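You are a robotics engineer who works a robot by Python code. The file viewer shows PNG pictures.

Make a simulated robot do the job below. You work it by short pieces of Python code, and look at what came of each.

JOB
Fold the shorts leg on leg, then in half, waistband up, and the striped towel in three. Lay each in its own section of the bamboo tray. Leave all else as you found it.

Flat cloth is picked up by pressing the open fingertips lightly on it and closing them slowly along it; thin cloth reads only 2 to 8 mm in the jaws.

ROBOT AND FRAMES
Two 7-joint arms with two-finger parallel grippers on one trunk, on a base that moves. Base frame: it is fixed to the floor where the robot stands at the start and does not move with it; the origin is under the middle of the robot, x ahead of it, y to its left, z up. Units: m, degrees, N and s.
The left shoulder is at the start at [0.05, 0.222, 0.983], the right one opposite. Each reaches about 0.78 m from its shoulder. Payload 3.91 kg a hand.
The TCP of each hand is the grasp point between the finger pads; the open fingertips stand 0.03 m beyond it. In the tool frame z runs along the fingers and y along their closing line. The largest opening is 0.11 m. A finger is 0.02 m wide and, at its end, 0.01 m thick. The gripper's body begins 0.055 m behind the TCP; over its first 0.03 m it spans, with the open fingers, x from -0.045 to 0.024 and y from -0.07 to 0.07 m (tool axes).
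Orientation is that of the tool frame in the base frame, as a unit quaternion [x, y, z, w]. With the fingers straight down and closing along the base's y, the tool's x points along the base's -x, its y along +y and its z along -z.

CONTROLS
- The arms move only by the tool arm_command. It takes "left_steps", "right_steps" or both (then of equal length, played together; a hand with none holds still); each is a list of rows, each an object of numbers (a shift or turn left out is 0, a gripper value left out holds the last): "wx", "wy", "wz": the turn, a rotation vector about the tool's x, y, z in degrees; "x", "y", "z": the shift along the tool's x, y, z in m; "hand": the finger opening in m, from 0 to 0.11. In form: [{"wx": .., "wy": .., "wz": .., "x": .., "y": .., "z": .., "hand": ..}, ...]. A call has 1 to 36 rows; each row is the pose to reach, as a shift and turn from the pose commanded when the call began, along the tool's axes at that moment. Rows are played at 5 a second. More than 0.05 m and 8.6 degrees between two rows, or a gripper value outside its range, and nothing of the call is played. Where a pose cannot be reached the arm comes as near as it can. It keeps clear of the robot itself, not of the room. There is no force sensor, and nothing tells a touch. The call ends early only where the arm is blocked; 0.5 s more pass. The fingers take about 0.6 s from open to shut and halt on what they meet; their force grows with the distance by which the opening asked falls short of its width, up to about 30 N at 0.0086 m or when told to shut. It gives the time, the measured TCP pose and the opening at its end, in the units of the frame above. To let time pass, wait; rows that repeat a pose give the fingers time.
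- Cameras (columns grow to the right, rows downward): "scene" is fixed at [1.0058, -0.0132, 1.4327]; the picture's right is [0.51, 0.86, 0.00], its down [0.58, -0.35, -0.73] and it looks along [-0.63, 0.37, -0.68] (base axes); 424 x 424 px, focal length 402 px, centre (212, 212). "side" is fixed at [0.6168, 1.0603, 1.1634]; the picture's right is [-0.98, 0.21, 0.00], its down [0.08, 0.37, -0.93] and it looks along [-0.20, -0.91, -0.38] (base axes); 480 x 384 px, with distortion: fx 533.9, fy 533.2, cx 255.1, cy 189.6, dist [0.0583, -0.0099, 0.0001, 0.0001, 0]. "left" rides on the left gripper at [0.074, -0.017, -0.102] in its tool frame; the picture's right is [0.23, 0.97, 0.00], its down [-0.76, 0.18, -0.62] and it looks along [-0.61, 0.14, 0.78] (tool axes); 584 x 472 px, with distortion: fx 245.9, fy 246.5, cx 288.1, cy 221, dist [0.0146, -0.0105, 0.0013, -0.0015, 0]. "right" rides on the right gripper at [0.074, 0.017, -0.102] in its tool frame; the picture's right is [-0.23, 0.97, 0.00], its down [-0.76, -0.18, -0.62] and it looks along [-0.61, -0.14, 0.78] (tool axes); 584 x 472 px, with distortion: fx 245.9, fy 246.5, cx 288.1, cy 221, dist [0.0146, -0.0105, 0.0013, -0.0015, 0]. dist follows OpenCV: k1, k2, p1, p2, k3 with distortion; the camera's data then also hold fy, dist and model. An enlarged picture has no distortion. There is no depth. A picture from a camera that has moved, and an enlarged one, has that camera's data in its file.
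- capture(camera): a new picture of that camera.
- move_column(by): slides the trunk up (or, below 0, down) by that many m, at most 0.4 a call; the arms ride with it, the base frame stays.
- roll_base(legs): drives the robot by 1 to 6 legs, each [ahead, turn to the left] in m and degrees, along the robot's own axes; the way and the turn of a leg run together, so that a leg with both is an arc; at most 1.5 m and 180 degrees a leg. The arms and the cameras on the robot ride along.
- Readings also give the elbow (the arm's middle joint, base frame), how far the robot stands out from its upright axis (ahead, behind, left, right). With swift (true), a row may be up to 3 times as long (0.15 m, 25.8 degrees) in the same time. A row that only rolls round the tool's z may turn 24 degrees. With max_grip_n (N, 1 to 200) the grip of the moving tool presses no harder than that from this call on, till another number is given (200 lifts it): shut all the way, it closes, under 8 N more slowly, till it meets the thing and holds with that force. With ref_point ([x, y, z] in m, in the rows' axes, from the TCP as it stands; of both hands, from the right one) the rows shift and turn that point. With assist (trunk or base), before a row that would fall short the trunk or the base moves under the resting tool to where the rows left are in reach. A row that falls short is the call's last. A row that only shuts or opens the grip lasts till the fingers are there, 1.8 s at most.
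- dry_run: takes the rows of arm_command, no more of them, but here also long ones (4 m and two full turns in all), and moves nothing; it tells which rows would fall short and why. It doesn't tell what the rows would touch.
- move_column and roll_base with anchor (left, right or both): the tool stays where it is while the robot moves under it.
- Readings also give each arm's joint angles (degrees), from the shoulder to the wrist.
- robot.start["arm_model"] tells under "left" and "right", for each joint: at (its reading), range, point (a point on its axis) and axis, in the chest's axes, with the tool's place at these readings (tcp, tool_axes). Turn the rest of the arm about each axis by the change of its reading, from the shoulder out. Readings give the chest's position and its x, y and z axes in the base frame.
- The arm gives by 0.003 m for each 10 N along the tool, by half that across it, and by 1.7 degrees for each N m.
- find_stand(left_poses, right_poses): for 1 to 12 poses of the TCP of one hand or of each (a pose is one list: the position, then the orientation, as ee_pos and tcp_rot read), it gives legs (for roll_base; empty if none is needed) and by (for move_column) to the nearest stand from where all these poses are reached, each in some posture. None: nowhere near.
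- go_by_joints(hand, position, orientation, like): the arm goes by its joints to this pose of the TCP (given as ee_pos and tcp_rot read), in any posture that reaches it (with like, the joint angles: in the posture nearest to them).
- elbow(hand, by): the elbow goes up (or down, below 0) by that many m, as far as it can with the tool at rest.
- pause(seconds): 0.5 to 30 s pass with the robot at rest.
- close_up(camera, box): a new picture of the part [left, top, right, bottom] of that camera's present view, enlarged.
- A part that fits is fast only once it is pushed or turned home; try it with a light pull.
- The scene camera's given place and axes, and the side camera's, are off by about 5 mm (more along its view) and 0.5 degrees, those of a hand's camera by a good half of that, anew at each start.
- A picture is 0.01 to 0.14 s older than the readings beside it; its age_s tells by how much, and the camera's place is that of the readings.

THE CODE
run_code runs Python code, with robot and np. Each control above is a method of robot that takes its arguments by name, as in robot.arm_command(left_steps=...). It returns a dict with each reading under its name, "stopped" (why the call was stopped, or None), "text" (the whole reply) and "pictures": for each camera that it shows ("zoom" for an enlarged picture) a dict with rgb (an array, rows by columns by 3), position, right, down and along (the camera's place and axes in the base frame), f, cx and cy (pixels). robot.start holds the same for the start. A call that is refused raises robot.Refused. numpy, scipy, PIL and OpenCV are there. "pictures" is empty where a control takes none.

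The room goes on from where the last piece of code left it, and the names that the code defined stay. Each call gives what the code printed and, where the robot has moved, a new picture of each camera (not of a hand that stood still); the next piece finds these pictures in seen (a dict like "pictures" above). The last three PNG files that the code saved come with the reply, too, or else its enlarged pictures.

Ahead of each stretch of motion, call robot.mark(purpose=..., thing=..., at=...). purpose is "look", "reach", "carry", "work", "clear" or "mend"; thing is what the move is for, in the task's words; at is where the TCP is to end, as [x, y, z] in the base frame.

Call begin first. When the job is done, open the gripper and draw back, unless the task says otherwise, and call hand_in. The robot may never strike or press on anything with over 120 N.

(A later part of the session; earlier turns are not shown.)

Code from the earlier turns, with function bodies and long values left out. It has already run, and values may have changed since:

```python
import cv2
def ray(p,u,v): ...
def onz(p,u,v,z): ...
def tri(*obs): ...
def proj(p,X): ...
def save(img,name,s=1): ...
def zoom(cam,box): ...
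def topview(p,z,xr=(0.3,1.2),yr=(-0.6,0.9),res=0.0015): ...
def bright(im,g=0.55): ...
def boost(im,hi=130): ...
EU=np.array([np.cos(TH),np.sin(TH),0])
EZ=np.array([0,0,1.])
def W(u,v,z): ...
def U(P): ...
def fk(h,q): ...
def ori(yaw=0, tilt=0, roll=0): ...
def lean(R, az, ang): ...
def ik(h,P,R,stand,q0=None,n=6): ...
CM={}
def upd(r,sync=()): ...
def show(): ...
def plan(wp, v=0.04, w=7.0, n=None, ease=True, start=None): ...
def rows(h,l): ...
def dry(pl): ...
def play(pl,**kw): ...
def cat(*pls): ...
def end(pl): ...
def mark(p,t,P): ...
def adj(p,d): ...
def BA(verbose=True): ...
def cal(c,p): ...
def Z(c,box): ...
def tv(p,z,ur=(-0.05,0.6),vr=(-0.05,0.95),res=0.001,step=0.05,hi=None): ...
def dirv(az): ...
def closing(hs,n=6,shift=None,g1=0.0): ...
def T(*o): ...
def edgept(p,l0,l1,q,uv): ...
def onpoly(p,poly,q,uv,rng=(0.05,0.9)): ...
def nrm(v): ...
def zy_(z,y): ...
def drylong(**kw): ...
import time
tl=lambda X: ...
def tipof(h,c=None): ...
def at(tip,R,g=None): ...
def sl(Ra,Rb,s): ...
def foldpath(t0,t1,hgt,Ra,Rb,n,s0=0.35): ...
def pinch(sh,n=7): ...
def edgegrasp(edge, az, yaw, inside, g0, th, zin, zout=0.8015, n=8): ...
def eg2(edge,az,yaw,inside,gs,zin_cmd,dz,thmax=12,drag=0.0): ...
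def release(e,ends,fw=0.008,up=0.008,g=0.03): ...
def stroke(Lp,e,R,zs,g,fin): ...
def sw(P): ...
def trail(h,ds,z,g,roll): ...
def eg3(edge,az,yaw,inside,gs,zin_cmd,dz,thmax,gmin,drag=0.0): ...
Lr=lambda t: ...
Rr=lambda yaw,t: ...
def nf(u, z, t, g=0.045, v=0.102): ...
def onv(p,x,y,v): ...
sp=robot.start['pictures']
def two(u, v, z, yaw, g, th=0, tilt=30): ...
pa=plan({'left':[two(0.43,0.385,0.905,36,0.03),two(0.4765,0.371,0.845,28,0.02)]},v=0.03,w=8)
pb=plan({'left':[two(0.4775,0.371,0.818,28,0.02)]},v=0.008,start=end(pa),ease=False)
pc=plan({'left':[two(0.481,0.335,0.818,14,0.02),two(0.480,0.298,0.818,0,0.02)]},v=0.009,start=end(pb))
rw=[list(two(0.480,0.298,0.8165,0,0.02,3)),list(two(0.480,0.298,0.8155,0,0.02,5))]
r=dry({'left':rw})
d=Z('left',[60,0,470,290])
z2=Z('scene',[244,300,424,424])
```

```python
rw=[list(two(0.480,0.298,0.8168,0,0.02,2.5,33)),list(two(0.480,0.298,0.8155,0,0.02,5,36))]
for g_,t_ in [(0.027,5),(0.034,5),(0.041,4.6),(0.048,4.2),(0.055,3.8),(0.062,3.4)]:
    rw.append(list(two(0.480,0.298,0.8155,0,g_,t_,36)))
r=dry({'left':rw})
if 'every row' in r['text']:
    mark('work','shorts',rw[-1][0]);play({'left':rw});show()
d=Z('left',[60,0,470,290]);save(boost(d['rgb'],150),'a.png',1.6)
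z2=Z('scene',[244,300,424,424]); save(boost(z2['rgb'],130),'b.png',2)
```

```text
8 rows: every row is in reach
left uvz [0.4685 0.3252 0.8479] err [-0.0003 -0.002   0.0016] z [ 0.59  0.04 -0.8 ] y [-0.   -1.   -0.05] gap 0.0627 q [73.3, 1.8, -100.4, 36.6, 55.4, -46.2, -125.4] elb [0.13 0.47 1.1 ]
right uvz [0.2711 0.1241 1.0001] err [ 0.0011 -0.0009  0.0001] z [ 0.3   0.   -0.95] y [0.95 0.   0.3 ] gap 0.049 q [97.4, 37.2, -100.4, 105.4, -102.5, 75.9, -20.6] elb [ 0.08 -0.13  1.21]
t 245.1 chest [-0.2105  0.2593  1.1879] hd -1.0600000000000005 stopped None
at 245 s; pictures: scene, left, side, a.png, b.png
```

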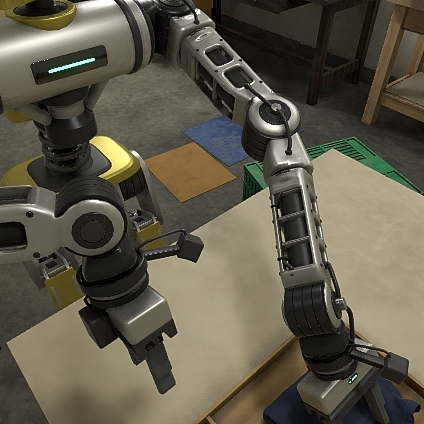

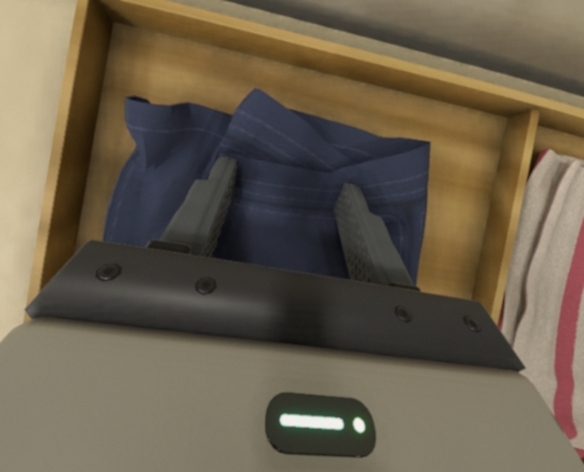

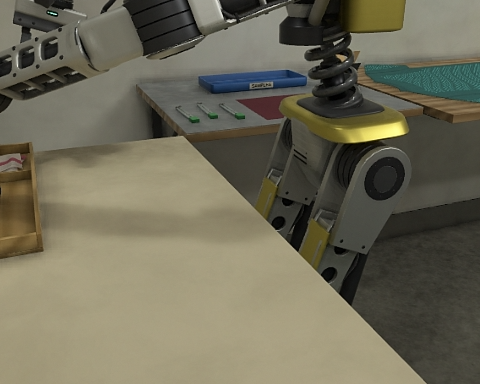

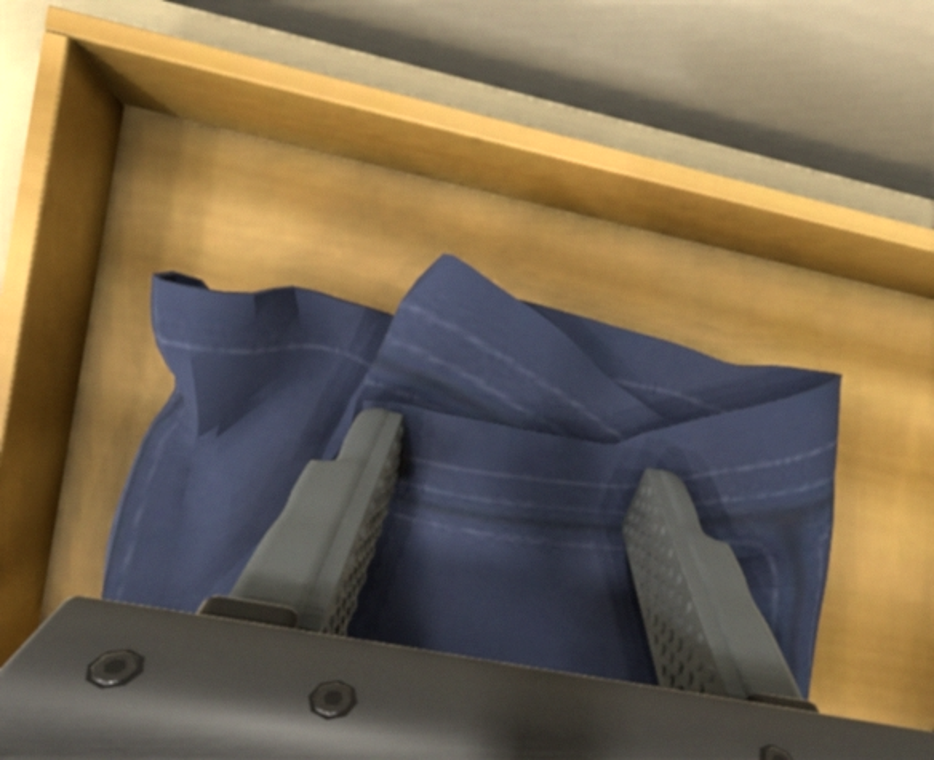

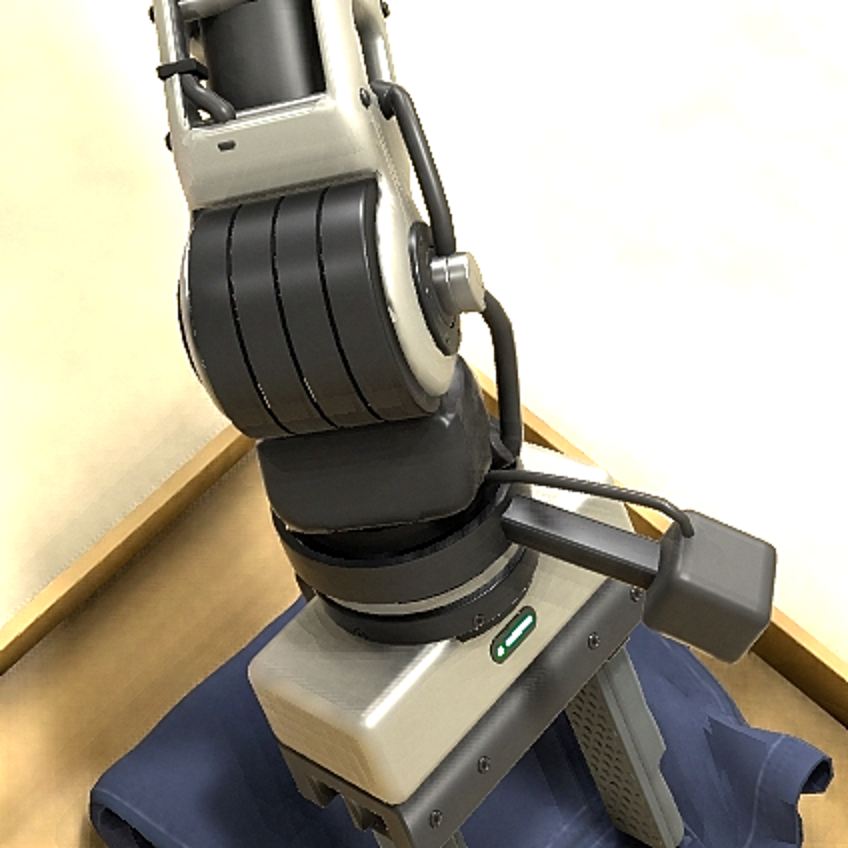

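```python
P,R,g=CM['left']
Rf=lean(ori(-170),0,44)
fin=(W(0.325,0.345,1.0),Rf,0.065)
p0=plan({'left':[(P+EZ*0.028-EU*0.004,R,g)]},v=0.01,ease=False)
p1=plan({'left':[(P+EZ*0.075-EU*0.04,sl(R,Rf,0.3),g),fin]},v=0.032,start=end(p0))
pl=cat(p0,p1);r=dry(pl)
if 'every row' in r['text']:
    mark('clear','shorts',fin[0]);play(pl);show();time.sleep(1.5)
    z=Z('left',[180,60,440,270]); save(boost(z['rgb'],150),'a.png',1.7)
    z2=Z('scene',[244,300,424,424]); save(boost(z2['rgb'],130),'b.png',2.2)
```

```text
11 rows: every row is in reach
left uvz [0.3252 0.3453 0.9995] err [ 0.0002  0.0003 -0.0005] z [ 0.7   0.   -0.72] y [ 0.13 -0.98  0.12] gap 0.0649 q [88.4, 32.1, -97.8, 108.0, 41.5, -75.5, -83.6] elb [0.11 0.62 1.17]
right uvz [0.2715 0.1243 0.9999] err [ 0.0015 -0.0007 -0.0001] z [ 0.3   0.   -0.95] y [0.95 0.   0.3 ] gap 0.049 q [97.6, 37.2, -100.3, 105.4, -102.3, 76.1, -20.7] elb [ 0.08 -0.13  1.22]
t 247.9 chest [-0.2099  0.2587  1.1852] hd -1.0600000000000005 stopped None
at 248 s; pictures: scene, left, side, a.png, b.png
```

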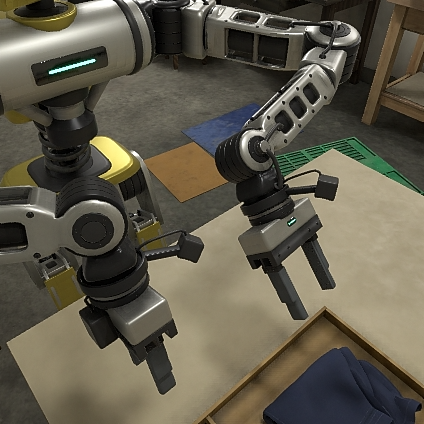

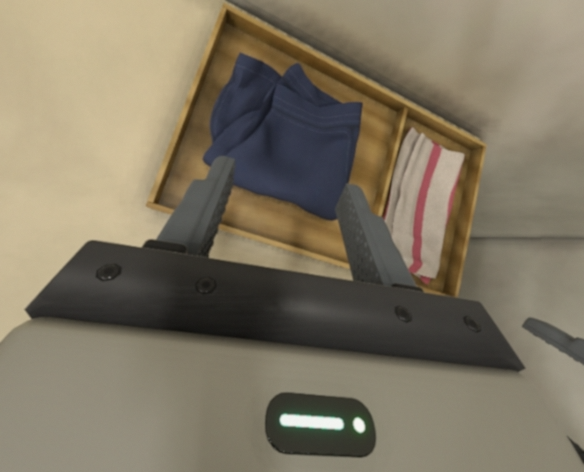

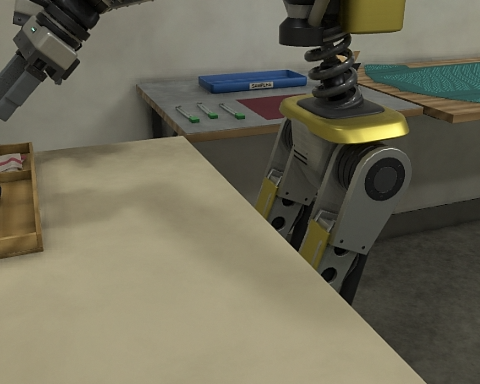

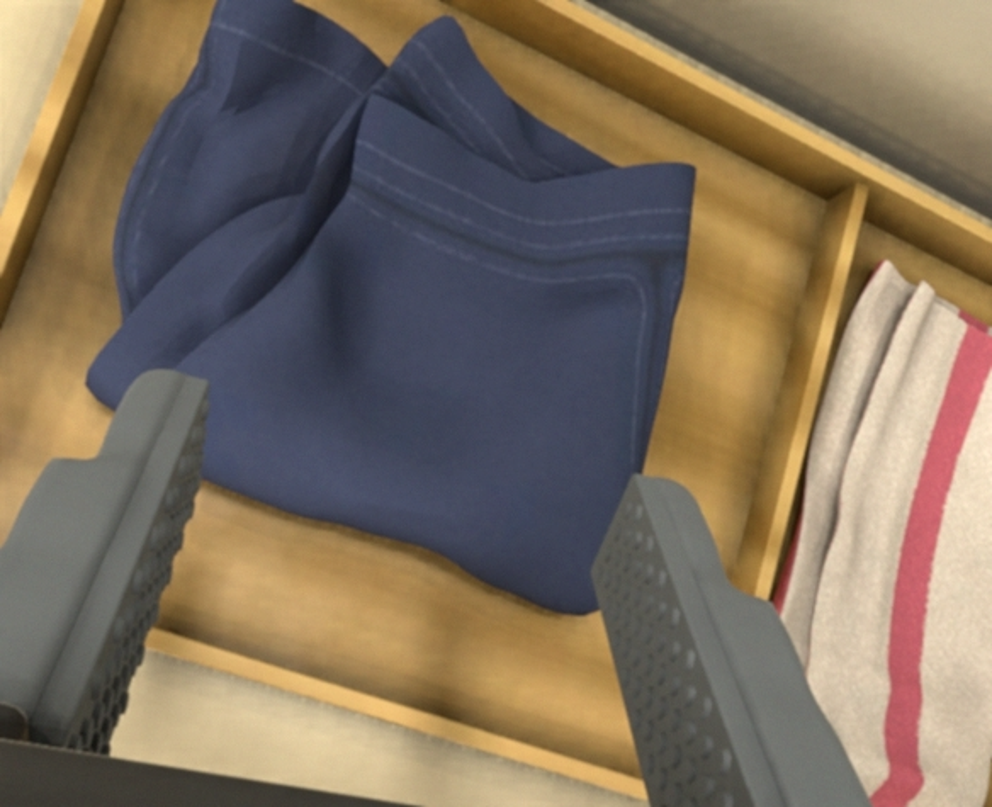

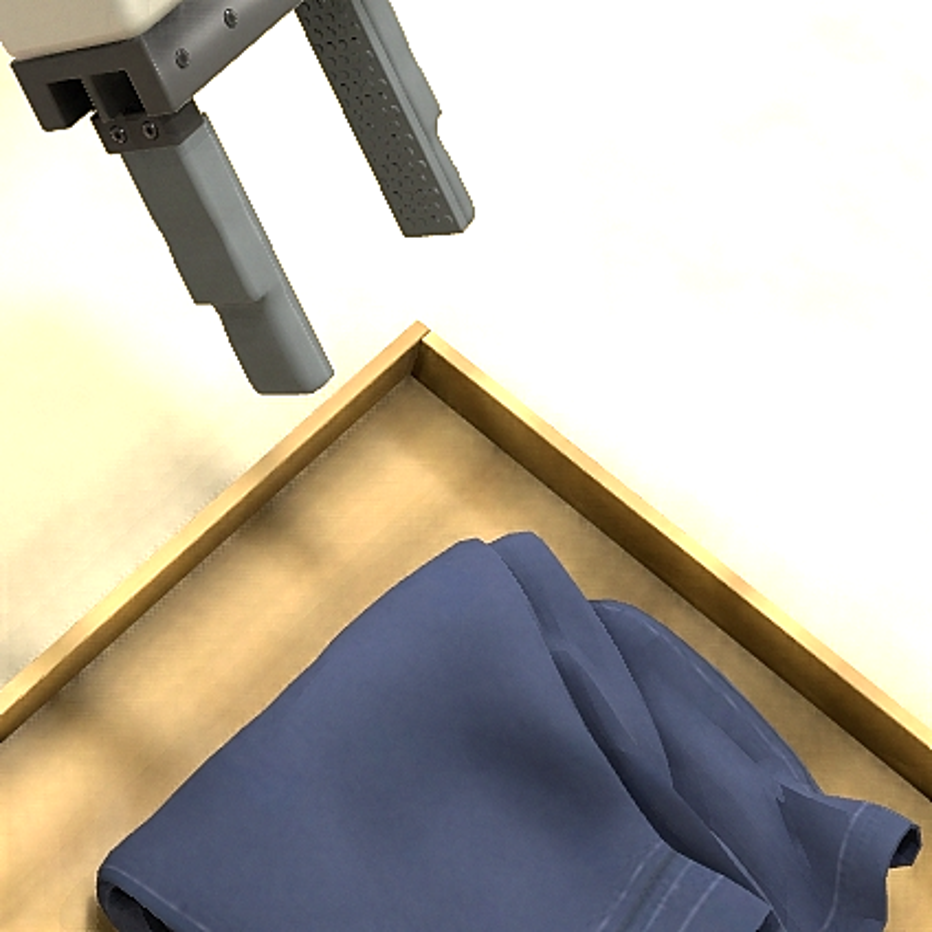

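```python
zz=Z('left',[190,30,380,230]);save(boost(zz['rgb'],140),'a.png',1.7)
for nm,p,q in [('top corner',(372,95),(770,903)),('top st1',(351,188),(662,842)),('fold2',(87,380),(528,532))]:
    print(nm,end=' ');T((z,p[0]/1.7,p[1]/1.7),(z2,q[0]/2.2,q[1]/2.2))
full=cal('left',robot.capture(camera='left')['pictures']['left'])
save(tv(full,0.822,(0.28,0.6),(-0.02,0.48),0.0005,0.05,hi=170),'b.png',1)
sn=robot.capture(camera='side')['pictures']['side']['rgb'];sc_=robot.capture(camera='scene')['pictures']['scene']['rgb']
top=np.hstack([sp['side']['rgb'],sn]);bot=np.hstack([cv2.resize(sp['scene']['rgb'],(480,480)),cv2.resize(sc_,(480,480))])
save(np.vstack([top,bot]),'c.png',1.3)
```

```text
top corner [0.4939 0.3672 0.8455] [0.0013, 0.0013]
top st1 [0.4661 0.3634 0.8382] [0.0021, 0.0021]
fold2 [0.3825 0.4199 0.8251] [0.001, 0.001]
at 248 s; pictures: a.png, b.png, c.png
```

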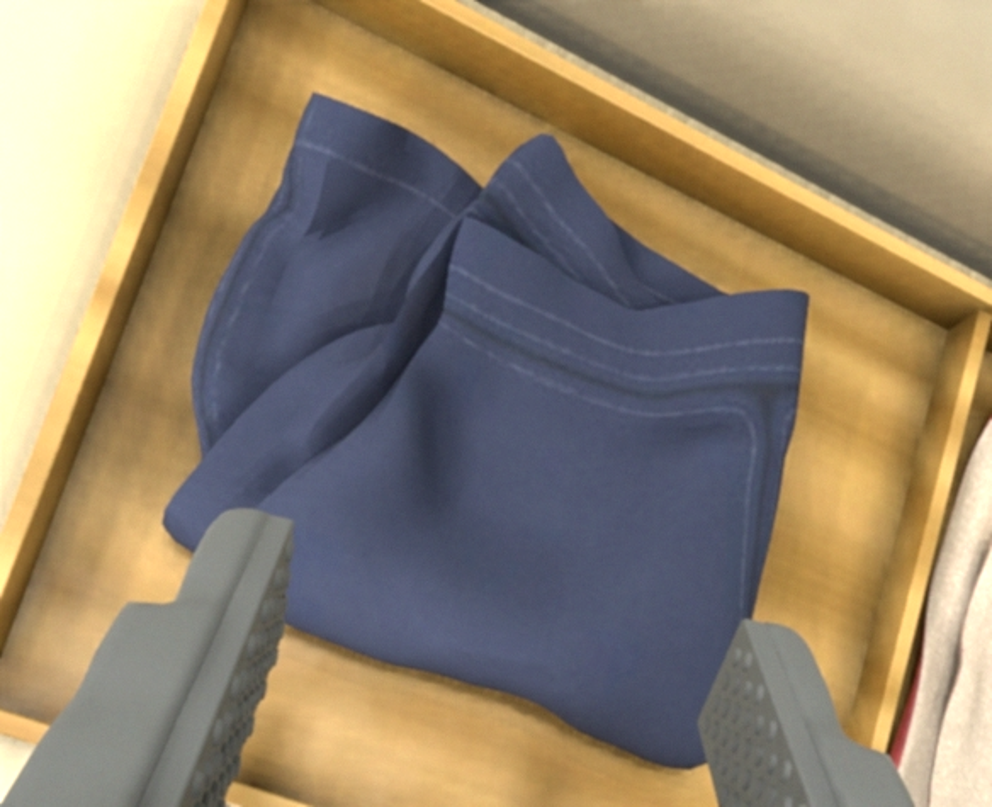

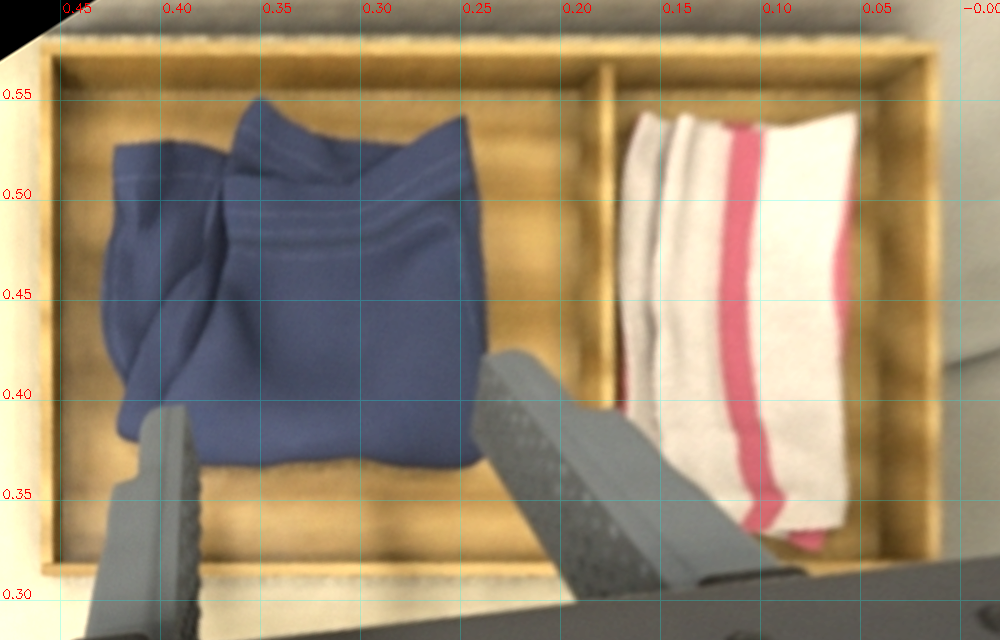

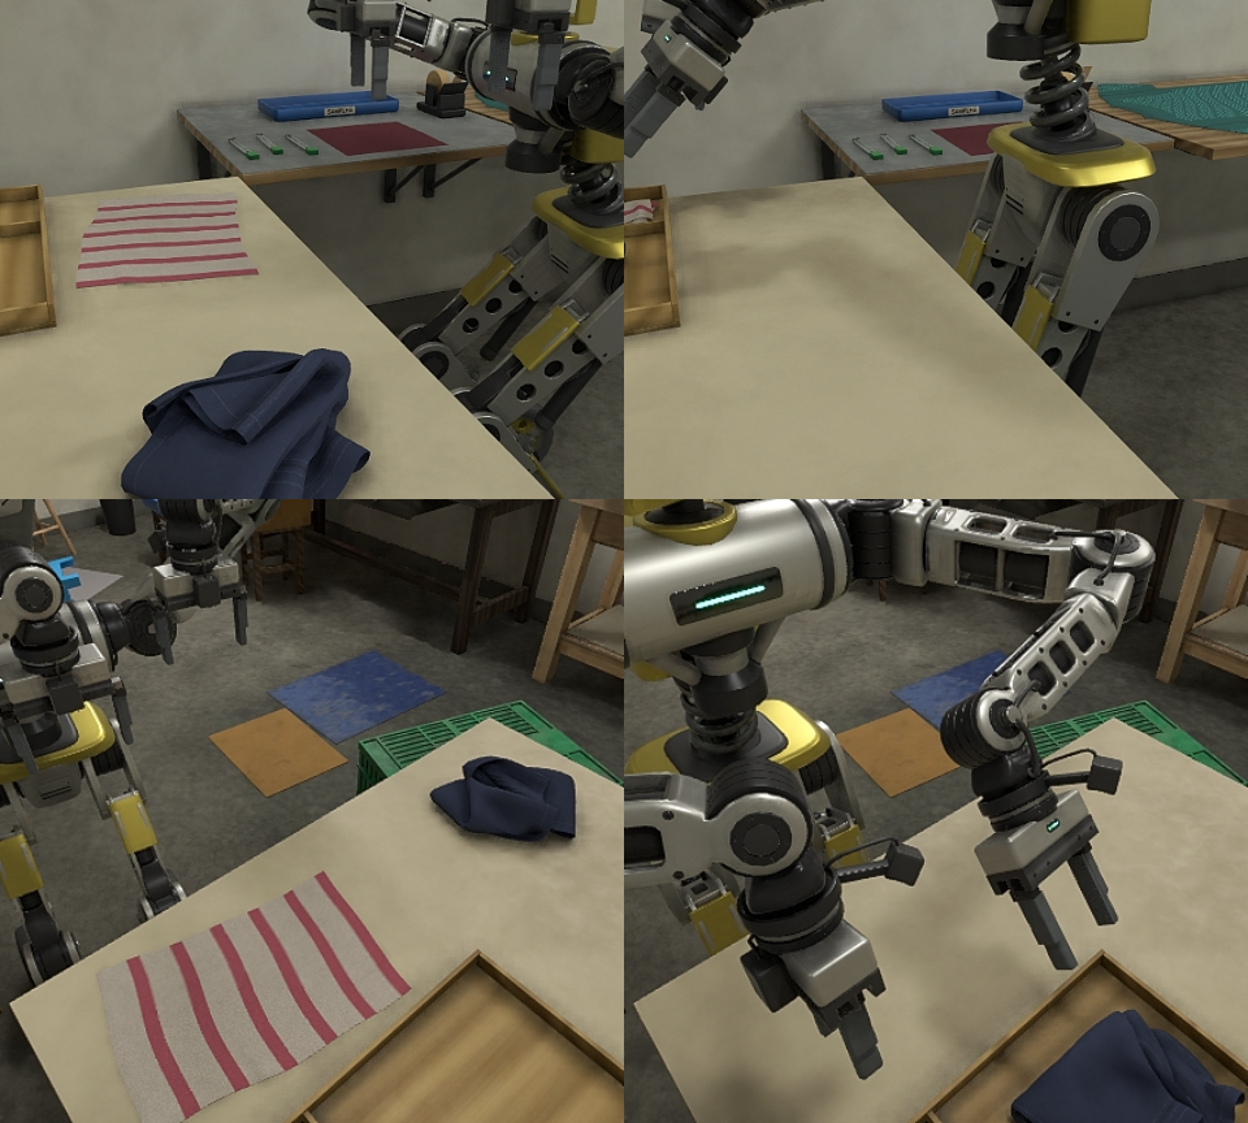

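Request:
hand_in()

```text
Handed in.
```

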